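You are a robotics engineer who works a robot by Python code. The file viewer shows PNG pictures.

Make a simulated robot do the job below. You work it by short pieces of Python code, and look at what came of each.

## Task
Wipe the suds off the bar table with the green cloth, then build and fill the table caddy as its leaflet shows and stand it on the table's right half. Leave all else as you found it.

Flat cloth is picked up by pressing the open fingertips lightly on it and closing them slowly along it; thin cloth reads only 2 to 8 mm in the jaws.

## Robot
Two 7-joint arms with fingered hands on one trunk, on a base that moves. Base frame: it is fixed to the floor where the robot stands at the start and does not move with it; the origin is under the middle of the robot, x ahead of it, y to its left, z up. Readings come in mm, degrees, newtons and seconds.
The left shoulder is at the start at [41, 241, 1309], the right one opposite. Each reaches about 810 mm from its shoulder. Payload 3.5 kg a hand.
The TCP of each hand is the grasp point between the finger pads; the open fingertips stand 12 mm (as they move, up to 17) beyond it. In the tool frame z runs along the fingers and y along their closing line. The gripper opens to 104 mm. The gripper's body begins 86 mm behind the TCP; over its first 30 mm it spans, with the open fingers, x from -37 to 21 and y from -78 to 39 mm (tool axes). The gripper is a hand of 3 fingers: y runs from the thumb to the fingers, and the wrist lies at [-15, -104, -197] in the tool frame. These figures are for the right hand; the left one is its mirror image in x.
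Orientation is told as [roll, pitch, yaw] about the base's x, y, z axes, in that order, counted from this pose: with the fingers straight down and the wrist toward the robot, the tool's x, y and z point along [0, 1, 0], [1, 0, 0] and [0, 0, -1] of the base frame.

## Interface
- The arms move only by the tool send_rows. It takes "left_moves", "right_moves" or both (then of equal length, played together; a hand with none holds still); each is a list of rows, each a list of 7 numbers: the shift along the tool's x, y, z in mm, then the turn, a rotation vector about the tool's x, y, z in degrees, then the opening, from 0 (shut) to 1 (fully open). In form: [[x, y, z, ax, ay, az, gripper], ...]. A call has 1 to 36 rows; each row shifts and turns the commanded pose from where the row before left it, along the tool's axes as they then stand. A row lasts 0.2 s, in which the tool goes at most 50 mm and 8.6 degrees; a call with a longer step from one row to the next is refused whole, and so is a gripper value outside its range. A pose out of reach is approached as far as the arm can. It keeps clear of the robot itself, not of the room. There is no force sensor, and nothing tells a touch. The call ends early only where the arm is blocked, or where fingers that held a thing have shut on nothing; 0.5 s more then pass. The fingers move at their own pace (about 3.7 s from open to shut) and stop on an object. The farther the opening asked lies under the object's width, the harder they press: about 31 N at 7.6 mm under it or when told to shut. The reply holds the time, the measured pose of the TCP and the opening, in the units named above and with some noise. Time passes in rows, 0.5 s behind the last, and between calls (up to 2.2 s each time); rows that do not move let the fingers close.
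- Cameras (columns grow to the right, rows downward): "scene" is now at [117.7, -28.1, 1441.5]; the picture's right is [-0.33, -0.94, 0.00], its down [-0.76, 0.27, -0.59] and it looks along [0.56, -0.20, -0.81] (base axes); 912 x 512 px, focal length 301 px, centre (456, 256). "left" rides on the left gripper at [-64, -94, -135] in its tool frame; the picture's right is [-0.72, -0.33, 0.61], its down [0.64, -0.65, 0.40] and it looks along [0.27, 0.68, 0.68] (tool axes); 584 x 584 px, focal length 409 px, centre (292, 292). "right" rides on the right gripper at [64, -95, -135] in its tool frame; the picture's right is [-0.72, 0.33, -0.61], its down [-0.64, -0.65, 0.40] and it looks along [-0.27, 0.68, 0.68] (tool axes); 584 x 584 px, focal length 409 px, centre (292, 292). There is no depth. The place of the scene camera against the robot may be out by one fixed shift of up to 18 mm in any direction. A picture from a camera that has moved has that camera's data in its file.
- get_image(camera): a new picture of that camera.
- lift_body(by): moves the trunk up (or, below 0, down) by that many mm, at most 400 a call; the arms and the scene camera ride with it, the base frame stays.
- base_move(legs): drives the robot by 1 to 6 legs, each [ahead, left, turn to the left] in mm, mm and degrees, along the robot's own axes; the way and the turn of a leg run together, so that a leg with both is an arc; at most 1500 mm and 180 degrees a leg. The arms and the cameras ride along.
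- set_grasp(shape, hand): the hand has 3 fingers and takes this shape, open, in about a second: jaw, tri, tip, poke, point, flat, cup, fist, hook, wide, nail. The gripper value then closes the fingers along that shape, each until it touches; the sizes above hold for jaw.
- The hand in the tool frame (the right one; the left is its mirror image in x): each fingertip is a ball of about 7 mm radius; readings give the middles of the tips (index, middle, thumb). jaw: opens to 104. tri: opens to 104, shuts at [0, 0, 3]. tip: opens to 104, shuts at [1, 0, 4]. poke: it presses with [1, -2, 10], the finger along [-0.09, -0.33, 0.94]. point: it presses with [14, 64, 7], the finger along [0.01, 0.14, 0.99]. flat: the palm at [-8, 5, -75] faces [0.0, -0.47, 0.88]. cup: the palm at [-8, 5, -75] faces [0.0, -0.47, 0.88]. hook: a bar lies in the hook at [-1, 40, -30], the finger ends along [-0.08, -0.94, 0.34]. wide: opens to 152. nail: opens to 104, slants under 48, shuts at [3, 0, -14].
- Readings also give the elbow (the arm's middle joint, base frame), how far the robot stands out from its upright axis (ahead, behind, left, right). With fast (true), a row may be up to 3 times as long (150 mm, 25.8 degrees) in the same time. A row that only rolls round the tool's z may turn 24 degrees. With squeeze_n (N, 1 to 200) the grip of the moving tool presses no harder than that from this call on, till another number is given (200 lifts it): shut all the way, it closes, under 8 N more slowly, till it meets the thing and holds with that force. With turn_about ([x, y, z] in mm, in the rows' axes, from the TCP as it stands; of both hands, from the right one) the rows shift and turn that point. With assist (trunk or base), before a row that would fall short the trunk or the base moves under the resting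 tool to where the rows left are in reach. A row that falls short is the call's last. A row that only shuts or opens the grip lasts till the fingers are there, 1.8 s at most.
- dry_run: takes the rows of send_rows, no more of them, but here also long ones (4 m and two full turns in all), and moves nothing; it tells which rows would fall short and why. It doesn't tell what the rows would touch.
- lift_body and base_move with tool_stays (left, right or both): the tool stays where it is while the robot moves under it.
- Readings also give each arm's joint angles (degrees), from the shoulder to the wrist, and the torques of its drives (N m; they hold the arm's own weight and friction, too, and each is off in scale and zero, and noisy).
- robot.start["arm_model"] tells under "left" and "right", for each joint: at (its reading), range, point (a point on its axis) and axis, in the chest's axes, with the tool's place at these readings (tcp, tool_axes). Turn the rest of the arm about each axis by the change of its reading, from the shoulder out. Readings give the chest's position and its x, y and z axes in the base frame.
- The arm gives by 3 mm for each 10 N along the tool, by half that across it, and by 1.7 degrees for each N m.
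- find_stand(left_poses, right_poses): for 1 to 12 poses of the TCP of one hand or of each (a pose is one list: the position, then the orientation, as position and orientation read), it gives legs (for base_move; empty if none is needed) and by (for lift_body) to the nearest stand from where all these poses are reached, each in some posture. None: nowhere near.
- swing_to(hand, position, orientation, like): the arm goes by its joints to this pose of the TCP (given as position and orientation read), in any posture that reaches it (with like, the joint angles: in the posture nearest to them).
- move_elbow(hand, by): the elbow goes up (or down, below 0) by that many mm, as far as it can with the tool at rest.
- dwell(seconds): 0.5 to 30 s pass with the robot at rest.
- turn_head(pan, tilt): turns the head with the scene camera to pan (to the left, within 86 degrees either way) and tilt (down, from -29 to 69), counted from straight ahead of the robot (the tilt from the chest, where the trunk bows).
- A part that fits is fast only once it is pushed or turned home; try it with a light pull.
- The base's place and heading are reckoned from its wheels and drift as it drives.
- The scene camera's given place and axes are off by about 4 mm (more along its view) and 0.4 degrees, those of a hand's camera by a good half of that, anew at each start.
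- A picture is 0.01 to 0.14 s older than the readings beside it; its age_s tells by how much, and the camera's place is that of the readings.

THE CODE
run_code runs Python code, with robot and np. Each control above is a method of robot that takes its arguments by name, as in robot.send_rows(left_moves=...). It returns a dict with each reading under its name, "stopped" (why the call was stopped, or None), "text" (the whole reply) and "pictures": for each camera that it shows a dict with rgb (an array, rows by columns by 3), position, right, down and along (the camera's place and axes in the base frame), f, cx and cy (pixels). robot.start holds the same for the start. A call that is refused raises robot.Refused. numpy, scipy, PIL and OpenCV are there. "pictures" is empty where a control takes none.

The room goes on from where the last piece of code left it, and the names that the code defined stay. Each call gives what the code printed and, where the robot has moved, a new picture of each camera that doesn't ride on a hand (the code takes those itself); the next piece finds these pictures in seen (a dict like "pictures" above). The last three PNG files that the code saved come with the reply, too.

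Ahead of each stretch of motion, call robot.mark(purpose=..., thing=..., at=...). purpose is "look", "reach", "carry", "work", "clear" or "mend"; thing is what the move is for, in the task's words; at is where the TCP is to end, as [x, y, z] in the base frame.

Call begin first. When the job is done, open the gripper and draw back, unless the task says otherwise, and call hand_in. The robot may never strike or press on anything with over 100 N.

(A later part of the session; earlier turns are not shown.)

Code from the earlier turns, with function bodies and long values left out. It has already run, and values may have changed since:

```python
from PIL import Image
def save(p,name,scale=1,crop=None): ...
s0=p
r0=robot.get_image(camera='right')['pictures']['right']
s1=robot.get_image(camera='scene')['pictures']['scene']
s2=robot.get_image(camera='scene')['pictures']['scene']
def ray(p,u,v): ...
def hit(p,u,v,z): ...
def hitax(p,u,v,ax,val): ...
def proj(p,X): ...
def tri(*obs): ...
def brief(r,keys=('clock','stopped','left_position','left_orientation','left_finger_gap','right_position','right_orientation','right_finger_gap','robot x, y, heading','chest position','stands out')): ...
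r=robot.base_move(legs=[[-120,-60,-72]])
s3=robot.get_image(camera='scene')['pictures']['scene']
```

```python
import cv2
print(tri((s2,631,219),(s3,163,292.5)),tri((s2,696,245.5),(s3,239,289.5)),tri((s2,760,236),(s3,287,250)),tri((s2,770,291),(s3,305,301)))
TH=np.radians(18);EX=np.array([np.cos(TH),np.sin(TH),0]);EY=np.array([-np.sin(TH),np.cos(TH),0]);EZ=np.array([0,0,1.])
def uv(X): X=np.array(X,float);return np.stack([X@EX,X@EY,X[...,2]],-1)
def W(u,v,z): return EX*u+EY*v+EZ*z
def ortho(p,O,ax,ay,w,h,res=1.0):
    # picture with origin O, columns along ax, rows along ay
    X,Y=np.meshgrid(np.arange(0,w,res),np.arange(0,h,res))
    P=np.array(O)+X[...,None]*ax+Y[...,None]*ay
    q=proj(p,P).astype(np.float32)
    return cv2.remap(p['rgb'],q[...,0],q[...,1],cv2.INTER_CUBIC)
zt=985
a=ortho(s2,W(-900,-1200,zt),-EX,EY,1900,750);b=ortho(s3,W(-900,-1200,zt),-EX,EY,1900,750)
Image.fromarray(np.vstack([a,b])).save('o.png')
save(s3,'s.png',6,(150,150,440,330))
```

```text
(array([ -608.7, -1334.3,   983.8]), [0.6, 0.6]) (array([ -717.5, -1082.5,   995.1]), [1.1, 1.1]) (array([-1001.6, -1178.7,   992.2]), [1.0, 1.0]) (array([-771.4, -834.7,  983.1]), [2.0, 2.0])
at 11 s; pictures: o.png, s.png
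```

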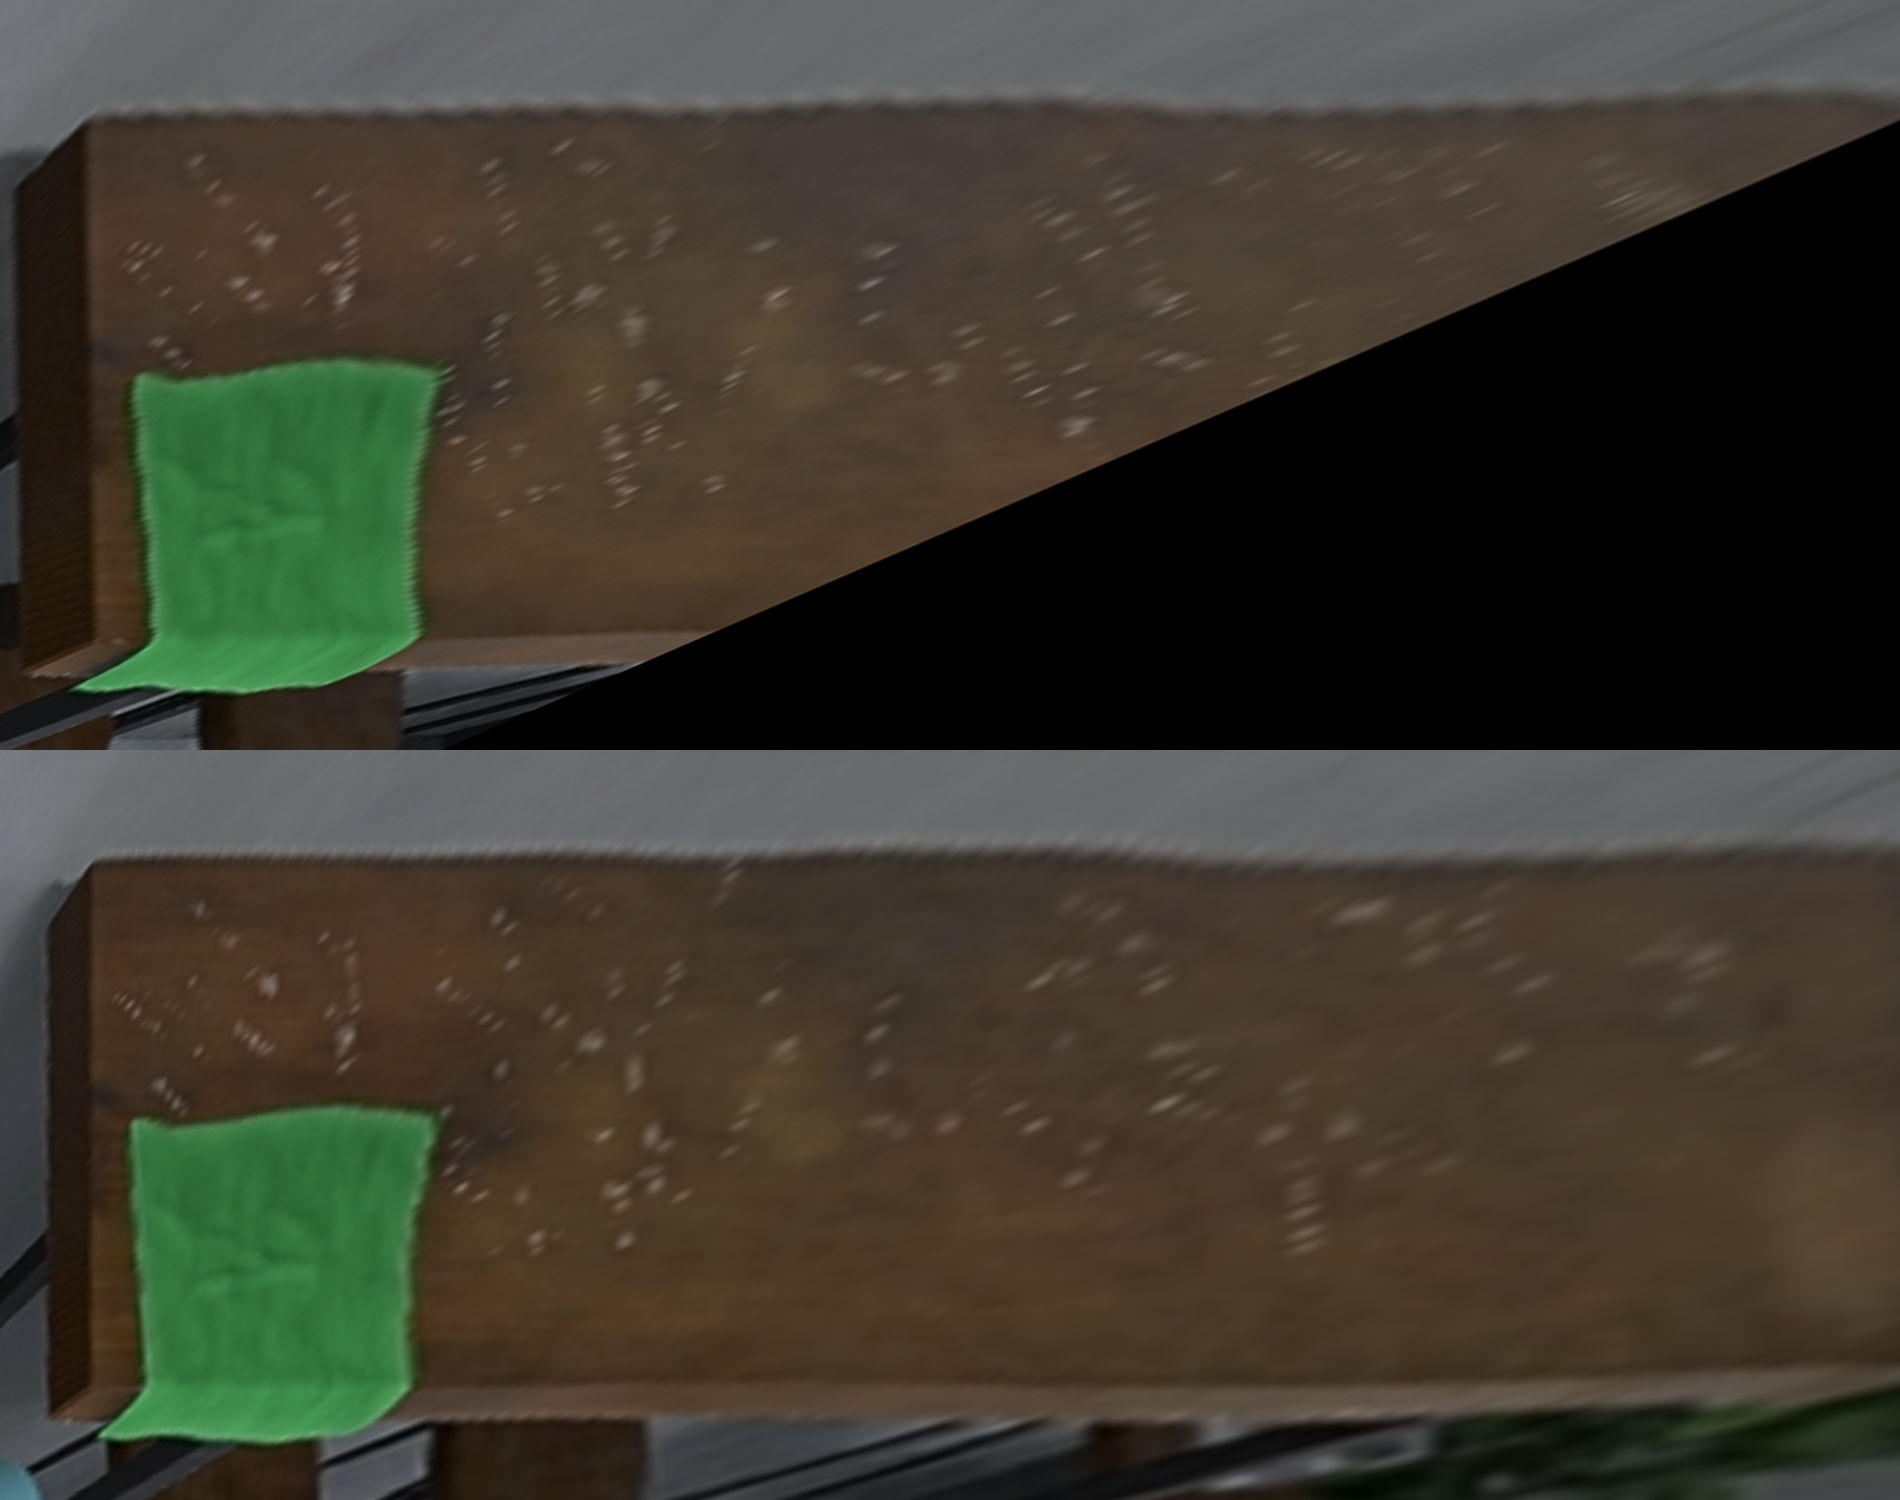

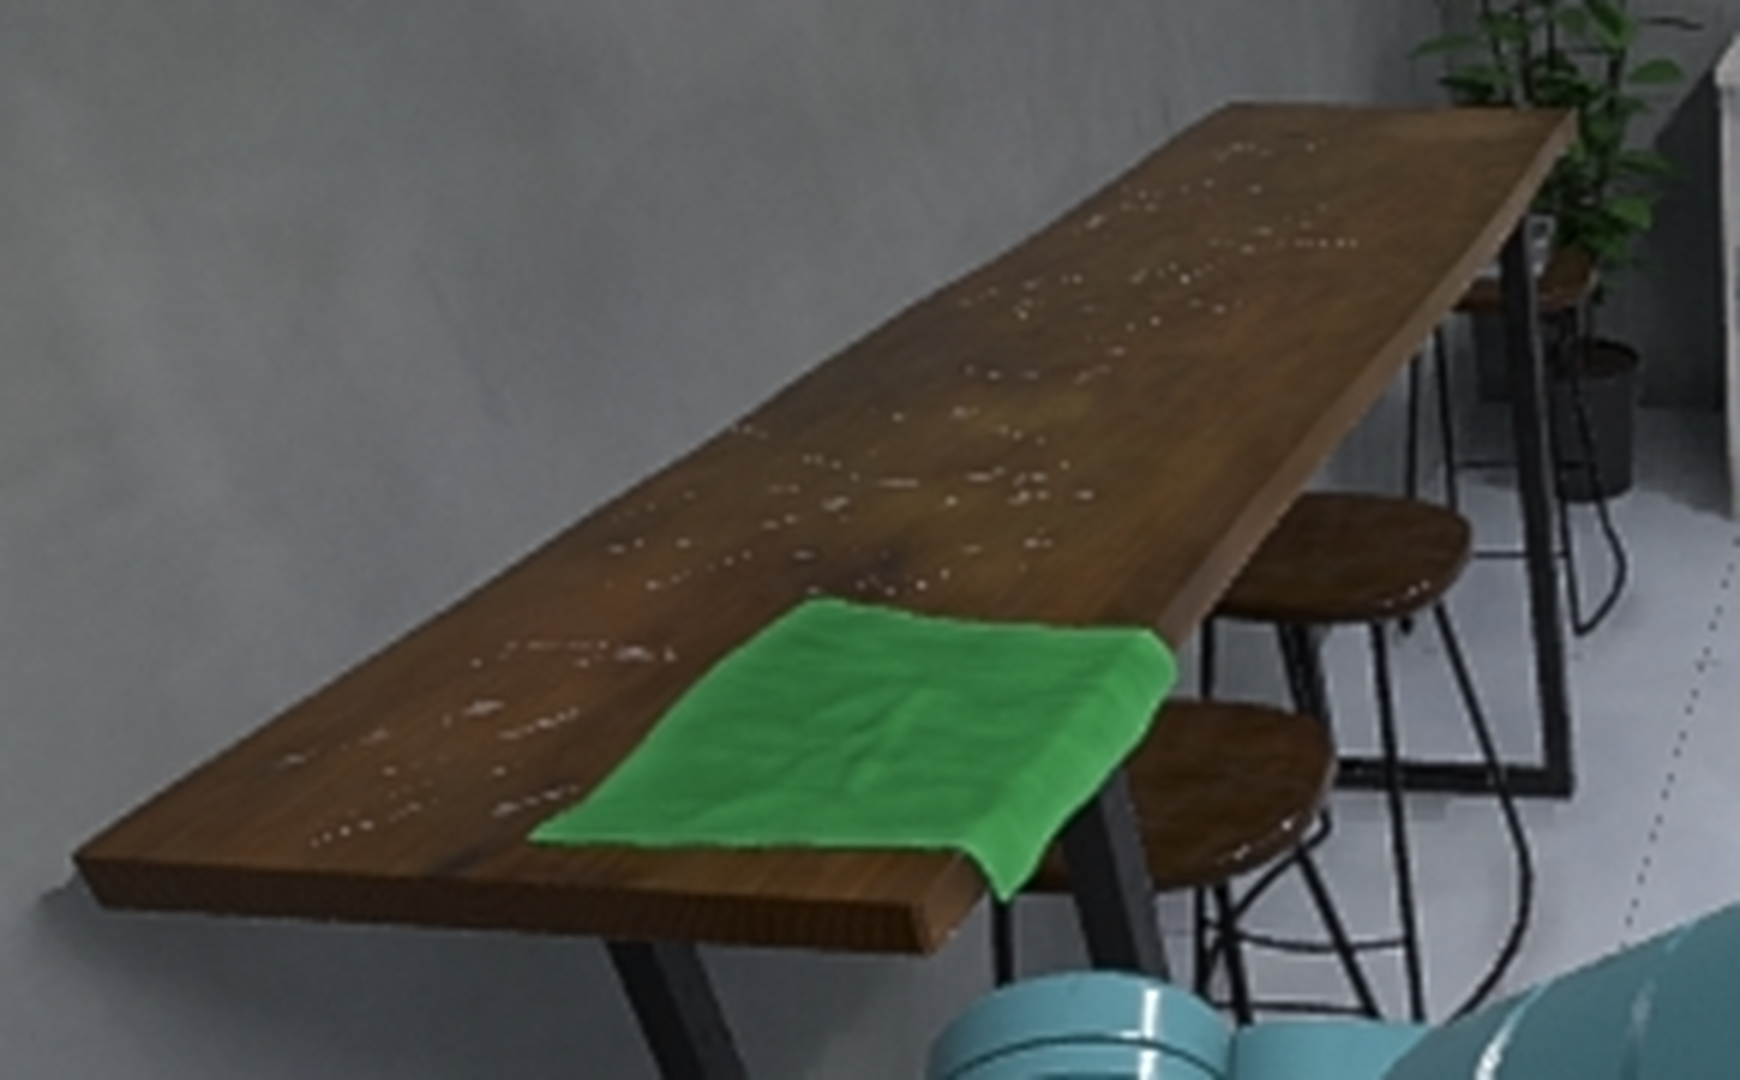

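```python
from scipy.spatial.transform import Rotation as Rot, Slerp
last=r
def leg_to(x,y,h,cur=None):
    cx,cy,ch=cur if cur is not None else last['robot x, y, heading']
    dh=(h-ch+180)%360-180;a=np.radians(dh);c=np.radians(ch)+a/2
    d=np.array([x-cx,y-cy]);k=1 if abs(a)<1e-6 else (a/2)/np.sin(a/2)
    return [float(k*(d[0]*np.cos(c)+d[1]*np.sin(c))),float(k*(-d[0]*np.sin(c)+d[1]*np.cos(c))),float(dh)]
T=W(-1430,-220,0)
lg=leg_to(T[0],T[1],-71.6);print(lg)
last=robot.base_move(legs=[lg]);brief(last)
last=robot.turn_head(pan=0,tilt=48)
s4=robot.get_image(camera='scene')['pictures']['scene']
save(s4,'s.png',2)
l4=robot.get_image(camera='left')['pictures']['left'];r4=robot.get_image(camera='right')['pictures']['right']
Image.fromarray(np.hstack([l4['rgb'],r4['rgb']])).resize((1752,876),Image.LANCZOS).save('h.png')
```

```text
[262.44387840800516, -1321.4603461489726, -0.39999999999997726]
clock 17.5
stopped None
left_position [-1111.0, -1188.2, 1266.7]
left_orientation [0.0, 0.0, -71.4]
left_finger_gap 103.7
right_position [-1523.2, -1062.4, 1133.9]
right_orientation [-0.1, 0.0, -71.3]
right_finger_gap 103.8
robot x, y, heading [-1282.5, -659.8, -71.5]
chest position [-1280.5, -666.5, 1459.9]
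stands out [629.0, 240.0, 305.0, 527.0]
at 19 s; pictures: scene, s.png, h.png
```

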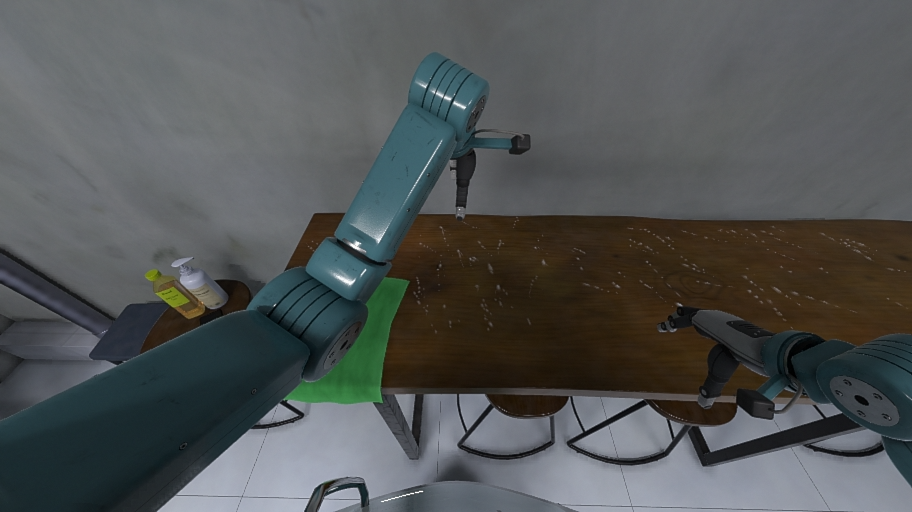

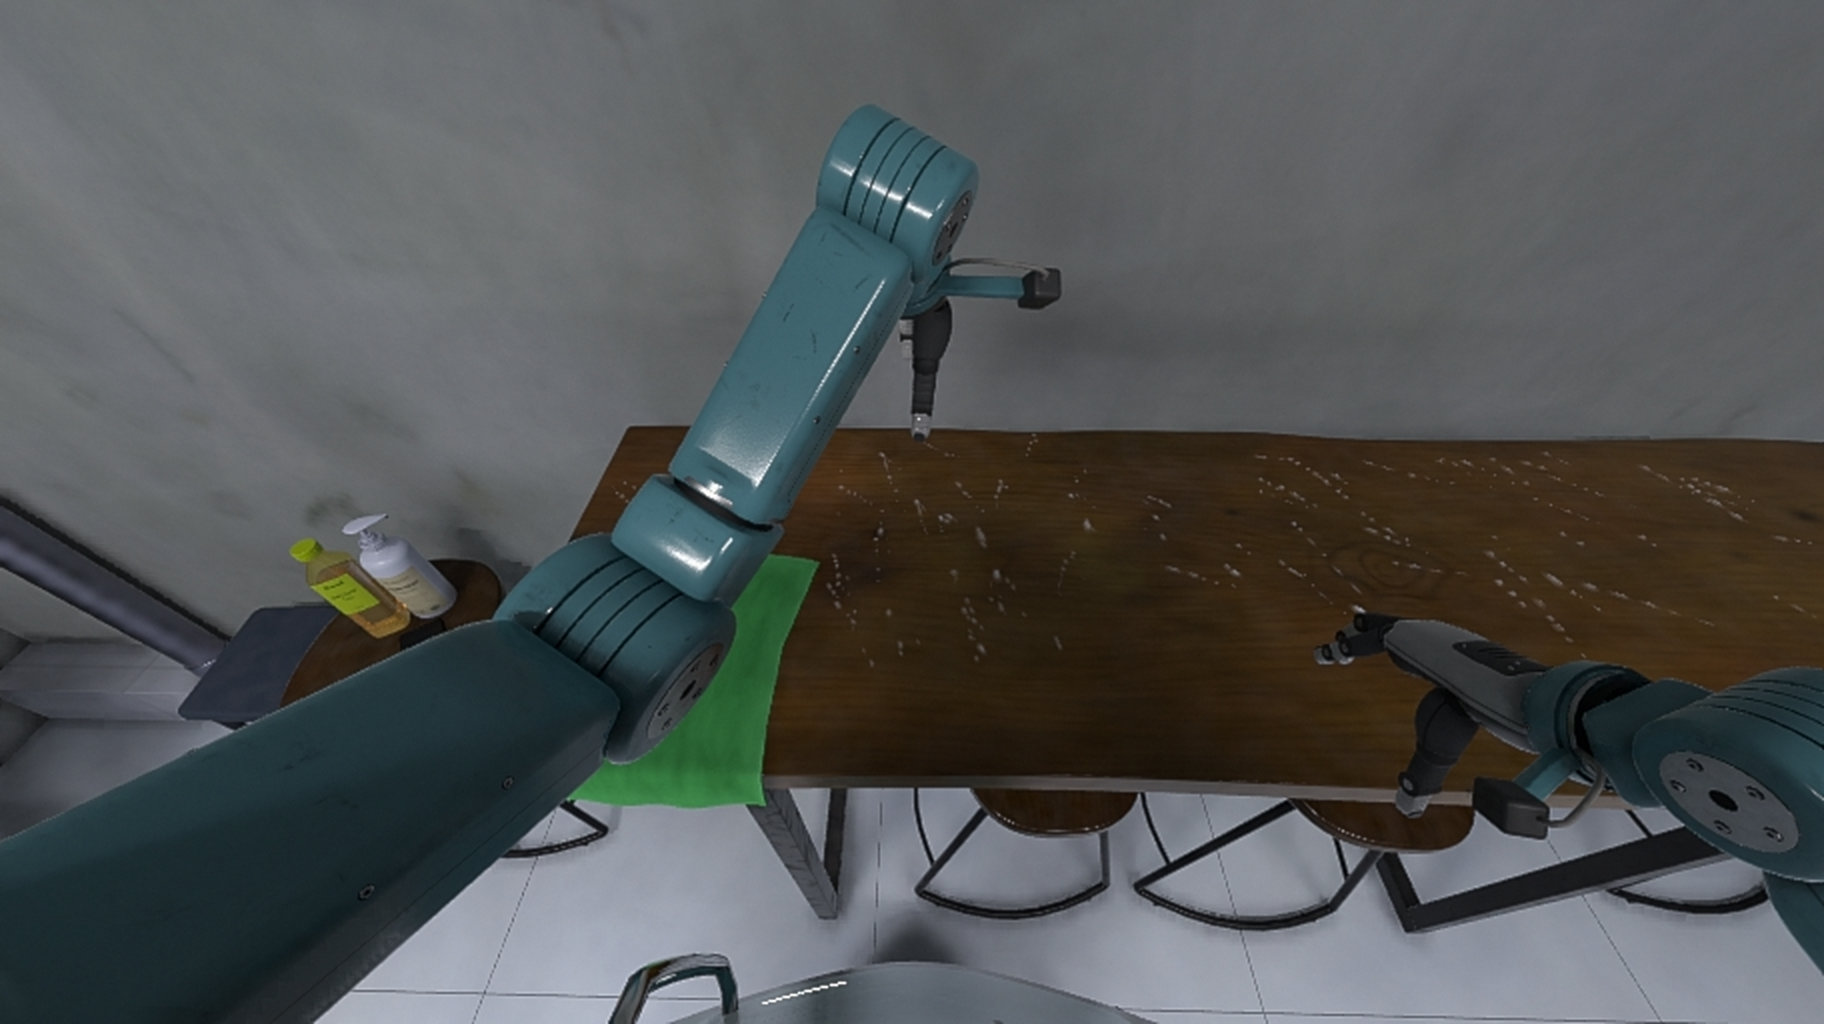

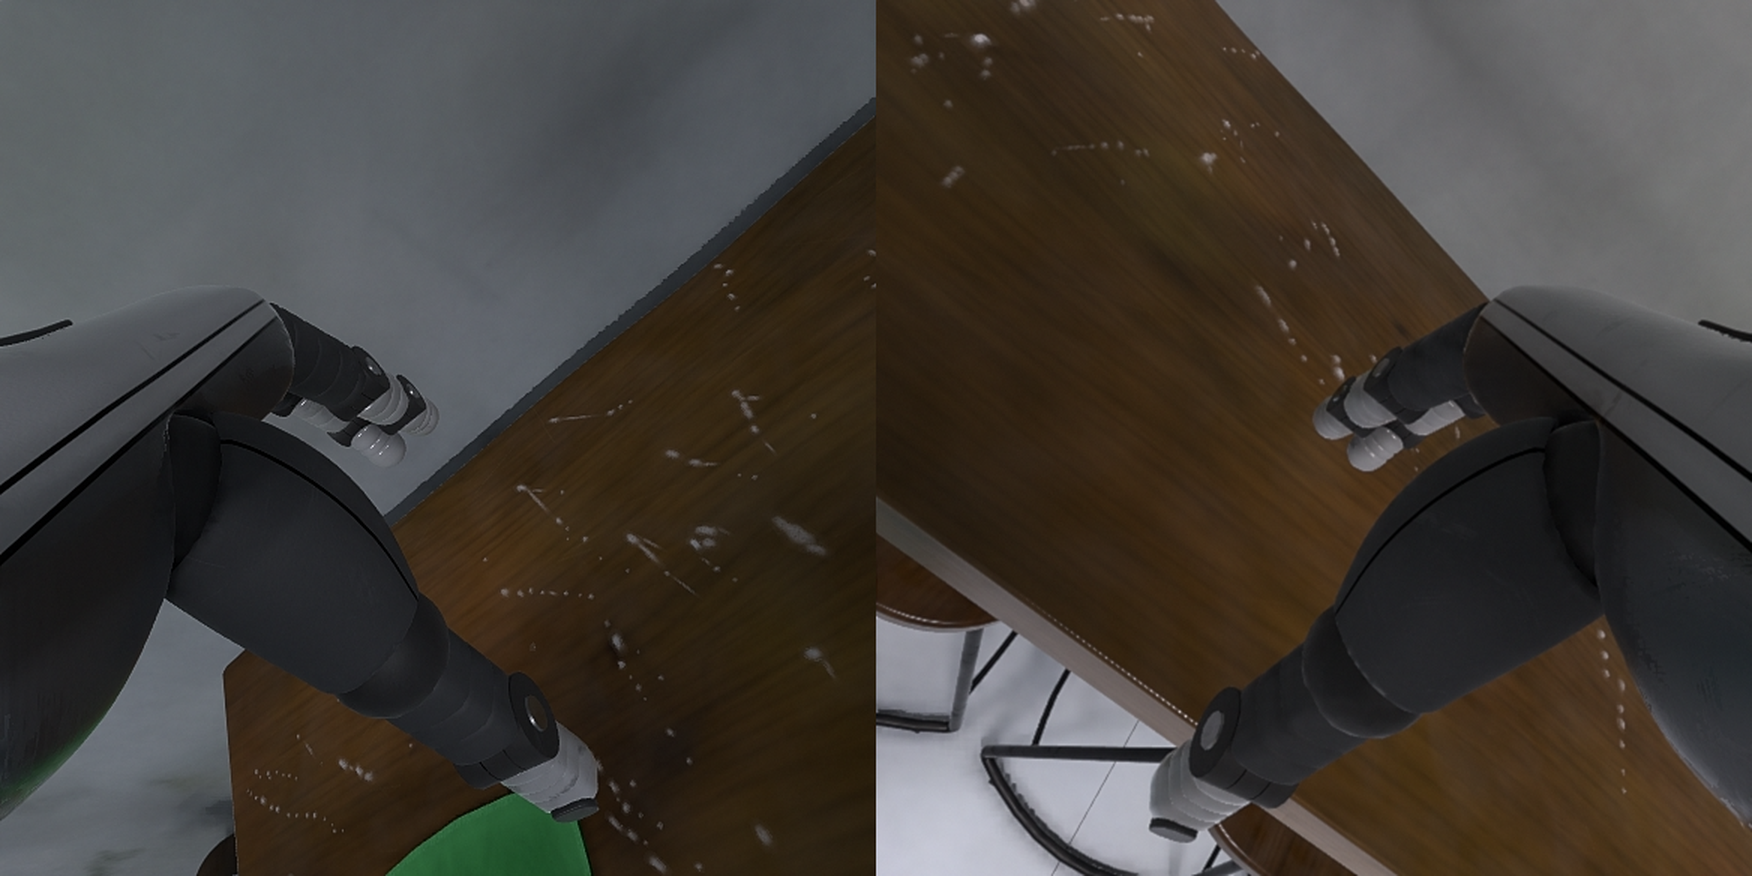

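```python
TH=np.radians(18.3);EX=np.array([np.cos(TH),np.sin(TH),0]);EY=np.array([-np.sin(TH),np.cos(TH),0])
zt=990
ims=[ortho(p,W(-900,-1200,zt),-EX,EY,2000,700) for p in (s4,l4,r4)]
def br(a,g=1.8): return np.clip(a.astype(float)*g,0,255).astype(np.uint8)
Image.fromarray(br(np.vstack(ims))).save('o.png')
```

```text
at 19 s; pictures: none, as the robot has not moved
```

View /workdir/runs/start0/o.png

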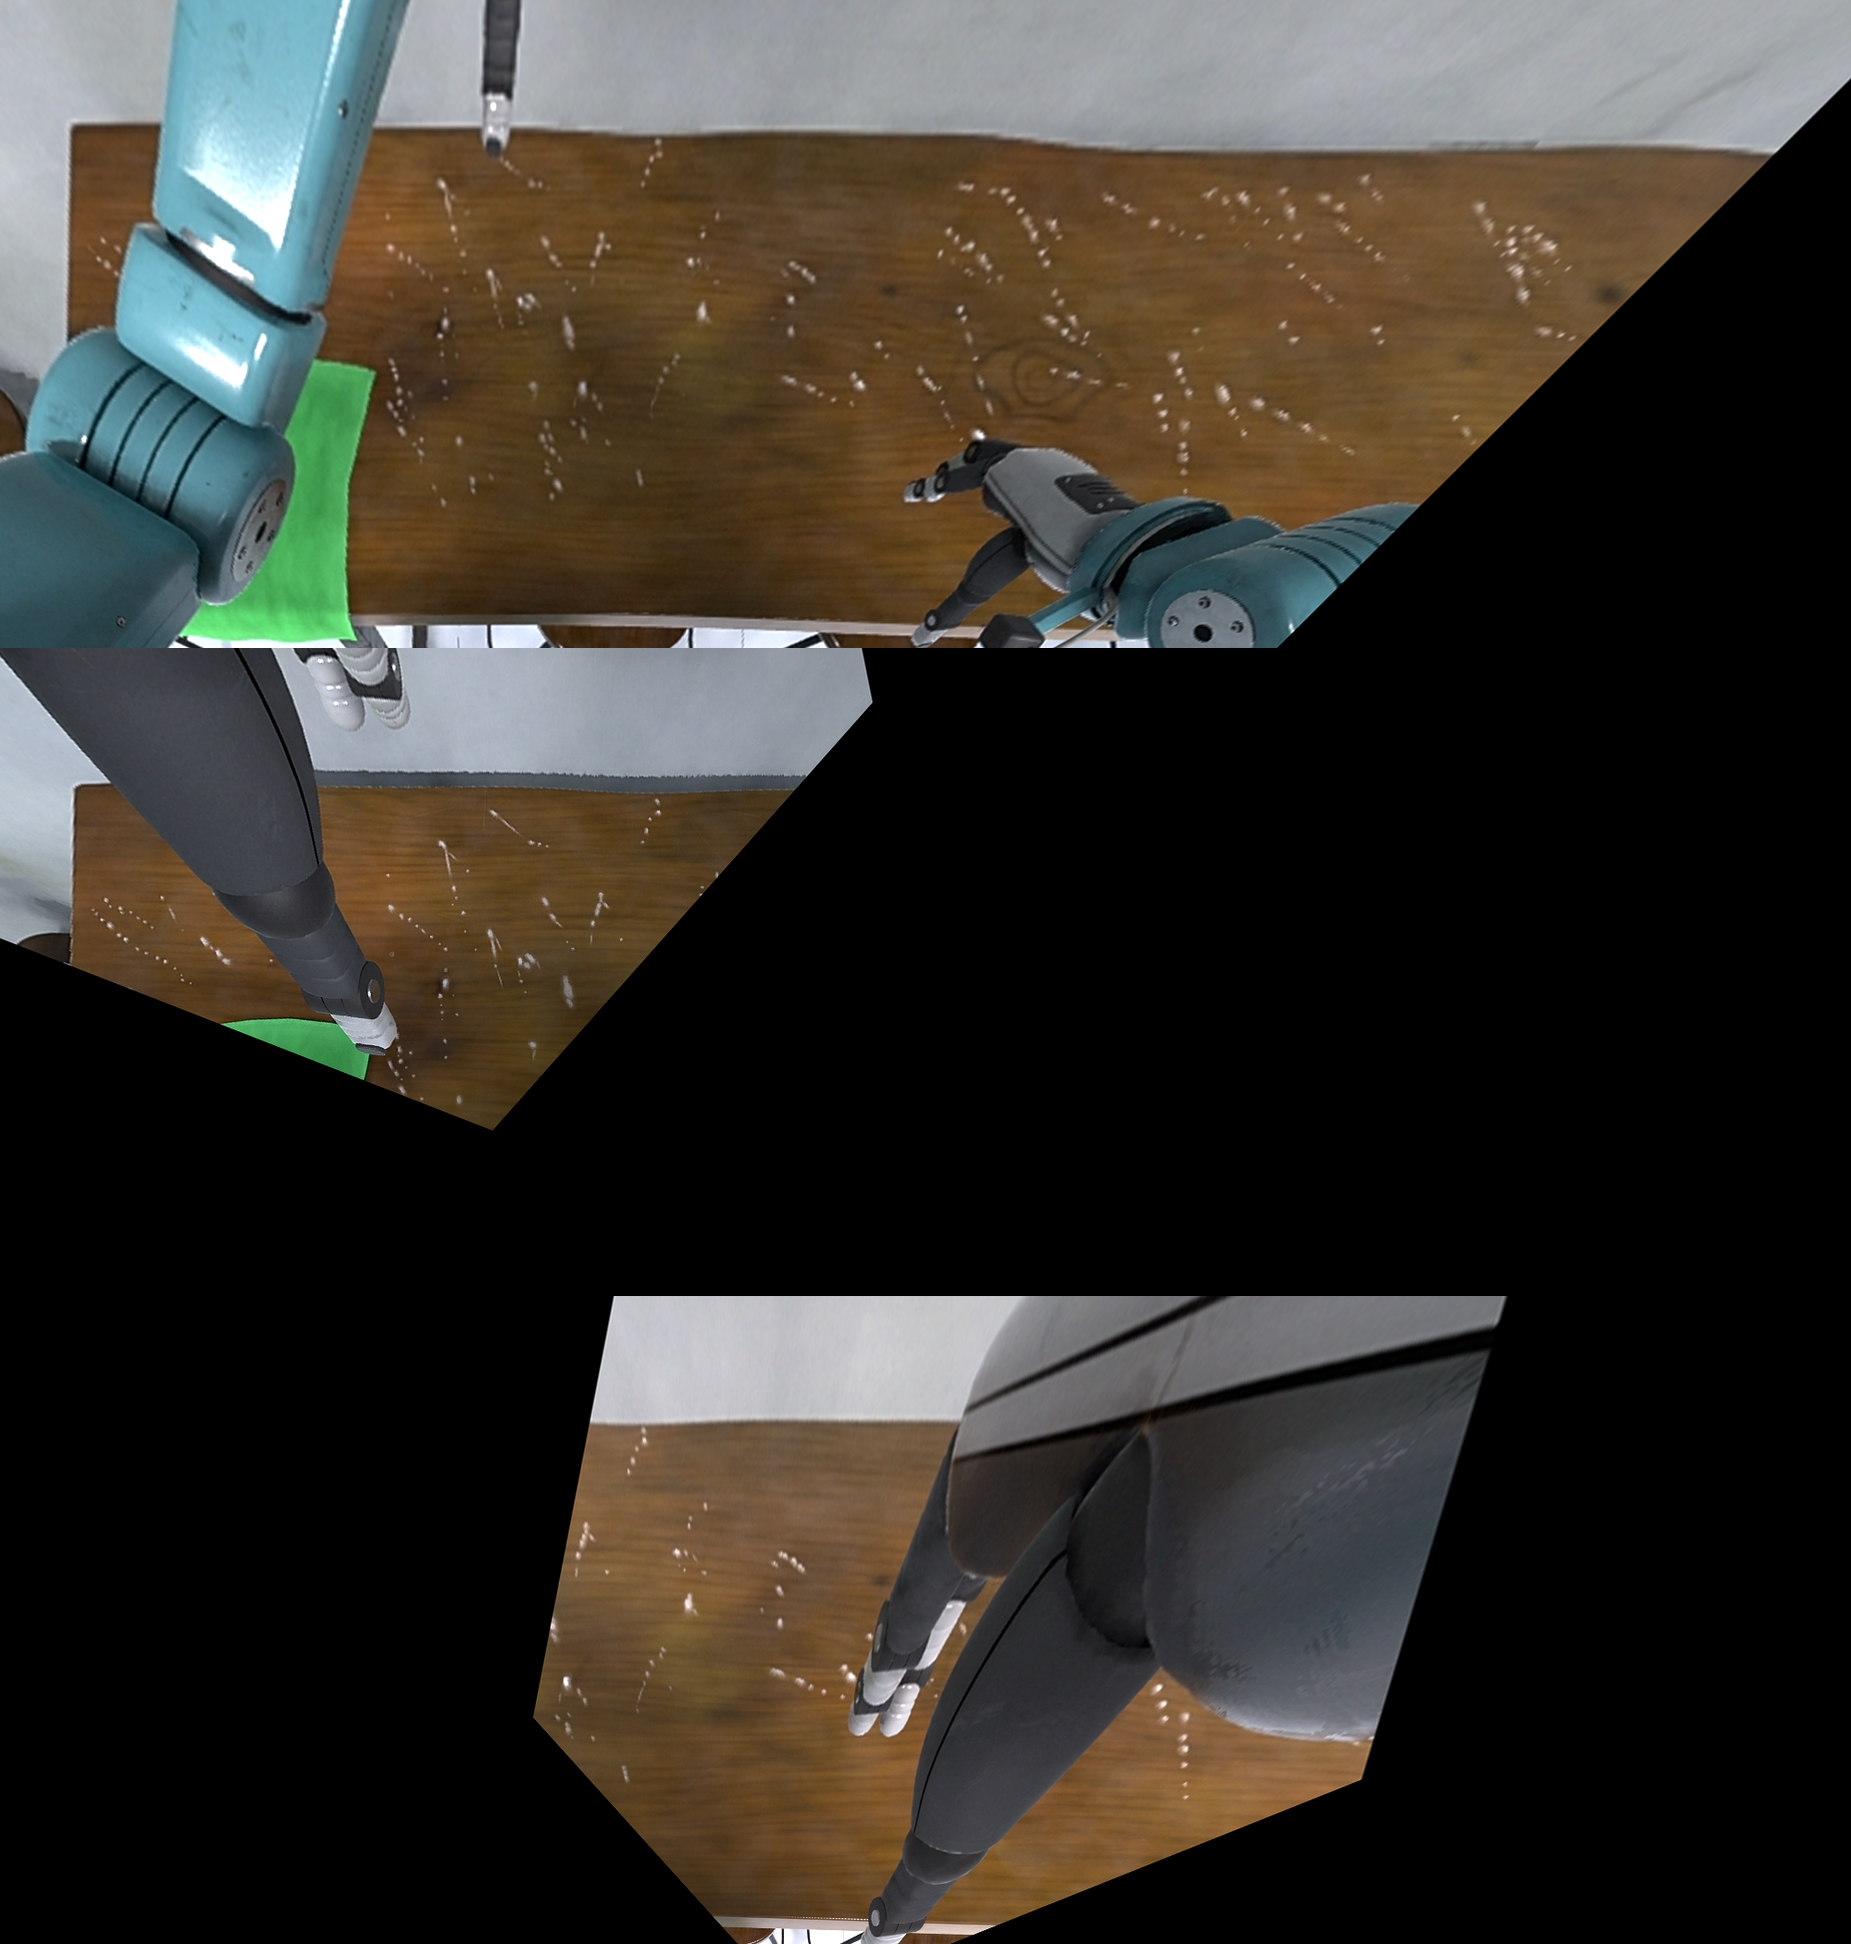

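```python
def blob(p,u,v,rad=3):
    g=p['rgb'][...,2].astype(float);u0,v0=int(round(u)),int(round(v))
    w=g[v0-rad:v0+rad+1,u0-rad:u0+rad+1];w=np.clip(w-(w.min()+0.4*(w.max()-w.min())),0,None)
    Y,X=np.mgrid[-rad:rad+1,-rad:rad+1]
    return (p,u0+(w*X).sum()/w.sum()+.5,v0+(w*Y).sum()/w.sum()+.5)
for a,b,c in [((718/1.5,266/1.5),(381/1.5,56/1.5),(517,218)),((737/1.5,394/1.5),(276/1.5,20/1.5),(500,241))]:
    A,B,C=blob(l4,*a),blob(r4,*b,2),blob(s4,*c,1)
    print(tri(A,B),tri(A,C),tri(B,C))
R0=np.array([[0,1,0],[1,0,0],[0,0,-1.]]).T
def Rof(o): return Rot.from_euler('xyz',o,degrees=True).as_matrix()@R0
def ori(R): return Rot.from_matrix(R@R0.T).as_euler('xyz',degrees=True)
def pose(h,r=None):
    r=r or last; return np.array(r[h+'_position'],float),Rof(r[h+'_orientation'])
def rows_for(P,R,g,wps,step=40,astep=7.5):
    # wps: (P,R,g[,step]); straight pieces
    rows=[]
    for w in wps:
        P1,R1,g1=np.array(w[0],float),w[1] if w[1] is not None else R,w[2] if w[2] is not None else g
        st=w[3] if len(w)>3 else step
        rv=Rot.from_matrix(R.T@R1).as_rotvec()
        n=int(max(1,np.ceil(np.linalg.norm(P1-P)/st-1e-6),np.ceil(np.degrees(np.linalg.norm(rv))/astep)))
        d=(P1-P)/n;dR=Rot.from_rotvec(rv/n).as_matrix()
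        for i in range(n):
            rows.append([*map(float,R.T@d),*map(float,np.degrees(rv/n)),float(np.clip(g+(g1-g)*(i+1)/n,0,1))]);R=R@dR
        P,R,g=P1,R1,g1
    return rows,P,R,g
P,R=pose('left')
print(uv(P),uv(np.array([*last['robot x, y, heading'][:2],0])))
for pitch in (0,-20,-35):
  for v in (-700,-850,-950,-1000):
    rows,*_=rows_for(P,R,1,[(W(-1190,v,1010),Rof([0,pitch,-71.7]),1)],step=2000,astep=100)
    print(pitch,v,robot.dry_run(left_moves=rows)['text'])
print('stool ring',[uv(hit(s4,507,457,z)) for z in (0,100,200,300)],uv(hit(s4,630,464,0)),'seat',uv(hit(s4,710,426,650)),'leg',uv(hit(s4,414,459,0)))
```

```text
(array([-1202.6, -1472.6,  1004. ]), [1.8, 1.8]) (array([-1204.2, -1456.8,  1024.1]), [0.6, 0.6]) (array([-1201.9, -1475.8,  1004.3]), [3.6, 3.6])
(array([-1178.5, -1359.5,  1007.9]), [0.8, 0.8]) (array([-1179.7, -1354.6,  1017. ]), [0.1, 0.1]) (array([-1178.2, -1360.9,  1008.4]), [1.9, 1.9])
[-1428.5  -780.4  1267.2] [-1425.1  -223.7     0. ]
0 -700 every row is in reach
left fingertips at the last pose, as now bent (base frame): [[-898.0, -1094.0, 1007.0], [-881.0, -1090.0, 1006.0], [-929.0, -981.0, 1008.0]]
0 -850 every row is in reach
left fingertips at the last pose, as now bent (base frame): [[-851.0, -1237.0, 1007.0], [-834.0, -1232.0, 1006.0], [-882.0, -1124.0, 1008.0]]
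0 -950 left hand would fall short: row 1 (row 1: the arm is stretched; short by 102.0 mm and 0.0 degrees; the last pose is in reach with the trunk moved by -300.0 mm; with assist the robot looks for a place from which the rows are in reach)
left fingertips at the last pose, as now bent (base frame): [[-819.0, -1332.0, 1007.0], [-803.0, -1327.0, 1006.0], [-850.0, -1219.0, 1008.0]]
0 -1000 left hand would fall short: row 1 (row 1: the arm is stretched; short by 164.0 mm and 0.0 degrees; the last pose is in reach with the trunk moved by -350.0 mm; with assist the robot looks for a place from which the rows are in reach)
left fingertips at the last pose, as now bent (base frame): [[-804.0, -1379.0, 1007.0], [-787.0, -1375.0, 1006.0], [-835.0, -1266.0, 1008.0]]
-20 -700 every row is in reach
left fingertips at the last pose, as now bent (base frame): [[-899.0, -1092.0, 1027.0], [-882.0, -1088.0, 1027.0], [-927.0, -985.0, 988.0]]
-20 -850 every row is in reach
left fingertips at the last pose, as now bent (base frame): [[-852.0, -1234.0, 1027.0], [-835.0, -1230.0, 1026.0], [-880.0, -1128.0, 988.0]]
-20 -950 left hand would fall short: row 1 (row 1: the arm is stretched; short by 45.0 mm and 2.0 degrees; the last pose is in reach with the trunk moved by -150.0 mm; with assist the robot looks for a place from which the rows are in reach)
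left fingertips at the last pose, as now bent (base frame): [[-820.0, -1329.0, 1027.0], [-804.0, -1325.0, 1026.0], [-849.0, -1223.0, 988.0]]
-20 -1000 left hand would fall short: row 1 (row 1: the arm is stretched; short by 114.0 mm and 5.0 degrees; the last pose is in reach with the trunk moved by -300.0 mm; with assist the robot looks for a place from which the rows are in reach)
left fingertips at the last pose, as now bent (base frame): [[-805.0, -1377.0, 1027.0], [-788.0, -1373.0, 1026.0], [-833.0, -1270.0, 988.0]]
-35 -700 every row is in reach
left fingertips at the last pose, as now bent (base frame): [[-901.0, -1086.0, 1041.0], [-884.0, -1082.0, 1041.0], [-925.0, -992.0, 975.0]]
-35 -850 every row is in reach
left fingertips at the last pose, as now bent (base frame): [[-854.0, -1228.0, 1041.0], [-837.0, -1224.0, 1041.0], [-878.0, -1135.0, 975.0]]
-35 -950 left hand would fall short: row 1 (row 1: the arm is stretched; short by 40.0 mm and 4.0 degrees; the last pose is in reach with the trunk moved by -150.0 mm; with assist the robot looks for a place from which the rows are in reach)
left fingertips at the last pose, as now bent (base frame): [[-822.0, -1323.0, 1041.0], [-806.0, -1319.0, 1041.0], [-847.0, -1230.0, 975.0]]
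-35 -1000 left hand would fall short: row 1 (row 1: the arm is stretched; short by 91.0 mm and 8.0 degrees; the last pose is in reach with the trunk moved by -250.0 mm; with assist the robot looks for a place from which the rows are in reach)
left fingertips at the last pose, as now bent (base frame): [[-807.0, -1371.0, 1041.0], [-790.0, -1367.0, 1041.0], [-831.0, -1277.0, 975.0]]
stool ring [array([-1653. ,  -566.5,     0. ]), array([-1638.8,  -551.9,   100. ]), array([-1624.6,  -537.4,   200. ]), array([-1610.4,  -522.8,   300. ])] [-2193.2  -542.4     0. ] seat [-2141.4  -547.2   650. ] leg [-1237.7  -557.6     0. ]
at 19 s; pictures: scene
```

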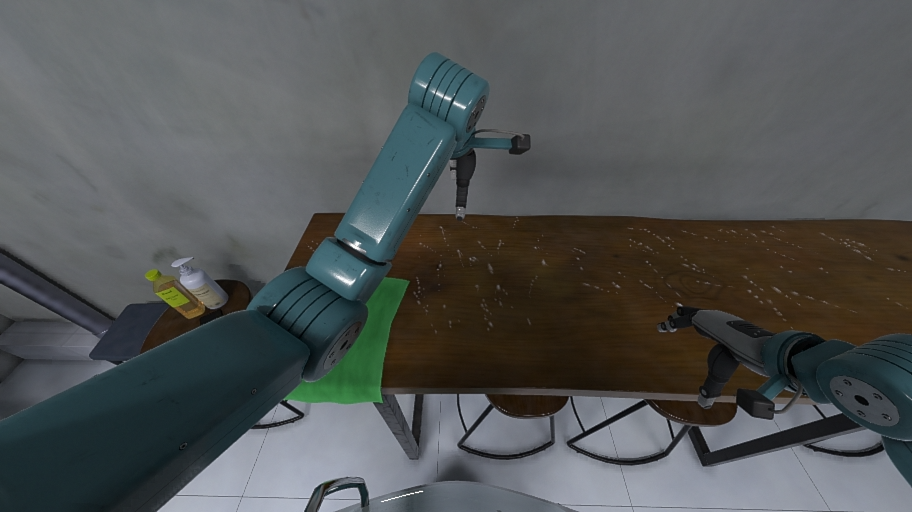

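```python
G={'left':1.0,'right':1.0}
CMD={}
def sync():
    for h in ('left','right'): CMD[h]=pose(h)
def go(h,wps,step=40,astep=7.5,dry=False,**kw):
    global last
    P,R=CMD[h]
    rows,P1,R1,g=rows_for(P,R,G[h],wps,step,astep)
    if dry: return robot.dry_run(**{h+'_moves':rows[:36]})['text']+' n=%d'%len(rows)
    for i in range(0,len(rows),36):
        last=robot.send_rows(**{h+'_moves':rows[i:i+36]},**kw)
        if last['stopped']:
            print('STOPPED',last['stopped']);CMD[h]=pose(h);G[h]=g;return False
    CMD[h]=(P1,R1);G[h]=g
    return True
def st(h):
    P,R=pose(h);c=CMD[h]
    print(h,'t',last['clock'],'uv',uv(P),'ori',np.array(last[h+'_orientation']),'err',uv(P-c[0]),np.degrees(Rot.from_matrix(c[1].T@R).as_rotvec()),'gap',last[h+'_finger_gap'],'elbow',uv(last[h+'_elbow']),'\n   q',last[h+'_joint angles'],'tau',last[h+'_joint torques'])
def pad(a,n):
    return a+[[0,0,0,0,0,0,a[-1][6]]]*(n-len(a))
def go2(wl,wr,sl=40,sr=40,dry=False,**kw):
    global last
    a,Pl,Rl,gl=rows_for(*CMD['left'],G['left'],wl,sl);b,Pr,Rr,gr=rows_for(*CMD['right'],G['right'],wr,sr)
    n=max(len(a),len(b));a,b=pad(a,n),pad(b,n)
    if dry: return robot.dry_run(left_moves=a,right_moves=b)['text']
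    last=robot.send_rows(left_moves=a,right_moves=b,**kw);G['left'],G['right']=gl,gr
    if last['stopped']: print('STOPPED',last['stopped']);sync();return False
    CMD['left']=(Pl,Rl);CMD['right']=(Pr,Rr);return True
LOG=[]
def pic(c):
    r=robot.get_image(camera=c);p=r['pictures'][c];p['state']={k:v for k,v in last.items() if k not in('pictures','text')};p['cam']=c;LOG.append(p);return p
sync()
YAW=-71.7
wl=[(W(-1160,-650,1220),Rof([0,0,YAW]),0.7)];wr=[(W(-1800,-640,1260),Rof([0,-15,YAW]),1)]
t=go2(wl,wr,35,20,dry=True);print(t)
if t.startswith('every'):
    robot.mark(purpose='reach',thing='green cloth',at=list(W(-1160,-650,1018)))
    go2(wl,wr,35,20);st('left');st('right')
    s5,l5,r5=pic('scene'),pic('left'),pic('right')
    last=robot.lift_body(by=-120);print(last['stopped']);sync();st('left');st('right')
    s6,l6,r6=pic('scene'),pic('left'),pic('right')
    save(s5,'s.png',2)
    Image.fromarray(np.vstack([np.hstack([l5['rgb'],r5['rgb']]),np.hstack([l6['rgb'],r6['rgb']])])).save('h.png')
```

```text
every row is in reach
left fingertips at the last pose, as now bent (base frame): [[-885.0, -1037.0, 1218.0], [-869.0, -1033.0, 1217.0], [-916.0, -924.0, 1219.0]]
right fingertips at the last pose, as now bent (base frame): [[-1485.0, -1225.0, 1271.0], [-1501.0, -1231.0, 1271.0], [-1526.0, -1119.0, 1242.0]]
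left t 21.7 uv [-1158.1  -649.2  1220.3] ori [  0.   -0.1 -71.5] err [1.9 0.8 0.3] [-0.1  0.  -0.2] gap 73.4 elbow [-992.1 -367.3 1261.3] 
   q [24.9, 41.0, -16.4, 129.4, 34.0, -99.4, 36.1] tau [9.37, 4.4, 4.31, 2.46, -0.35, 0.45, -0.02]
right t 21.7 uv [-1799.9  -639.4  1260.6] ori [  0.  -14.9 -71.7] err [0.1 0.6 0.6] [ 0.1 -0.   0. ] gap 103.8 elbow [-1912.1  -263.2  1285.1] 
   q [-3.8, 53.1, 17.4, 133.7, 43.7, -75.7, 26.1] tau [4.27, 8.26, 4.63, 2.1, -0.32, 0.85, 0.12]
None
left t 23.8 uv [-1160.1  -649.2  1102.4] ori [  0.   -0.1 -71.4] err [0. 0. 0.] [0. 0. 0.] gap 73.9 elbow [-988.5 -380.2 1138.4] 
   q [25.7, 42.0, -16.1, 132.1, 34.4, -100.3, 37.7] tau [7.97, 4.83, 4.09, 2.22, -0.39, 0.63, -0.04]
right t 23.8 uv [-1800.2  -639.2  1138.4] ori [ -0.1 -15.  -71.7] err [0. 0. 0.] [0. 0. 0.] gap 103.8 elbow [-1913.4  -265.   1162.7] 
   q [-5.6, 52.7, 21.0, 135.9, 44.5, -75.8, 25.8] tau [3.95, 7.78, 4.59, 2.31, -0.35, 0.9, 0.06]
at 24 s; pictures: scene, s.png, h.png
```

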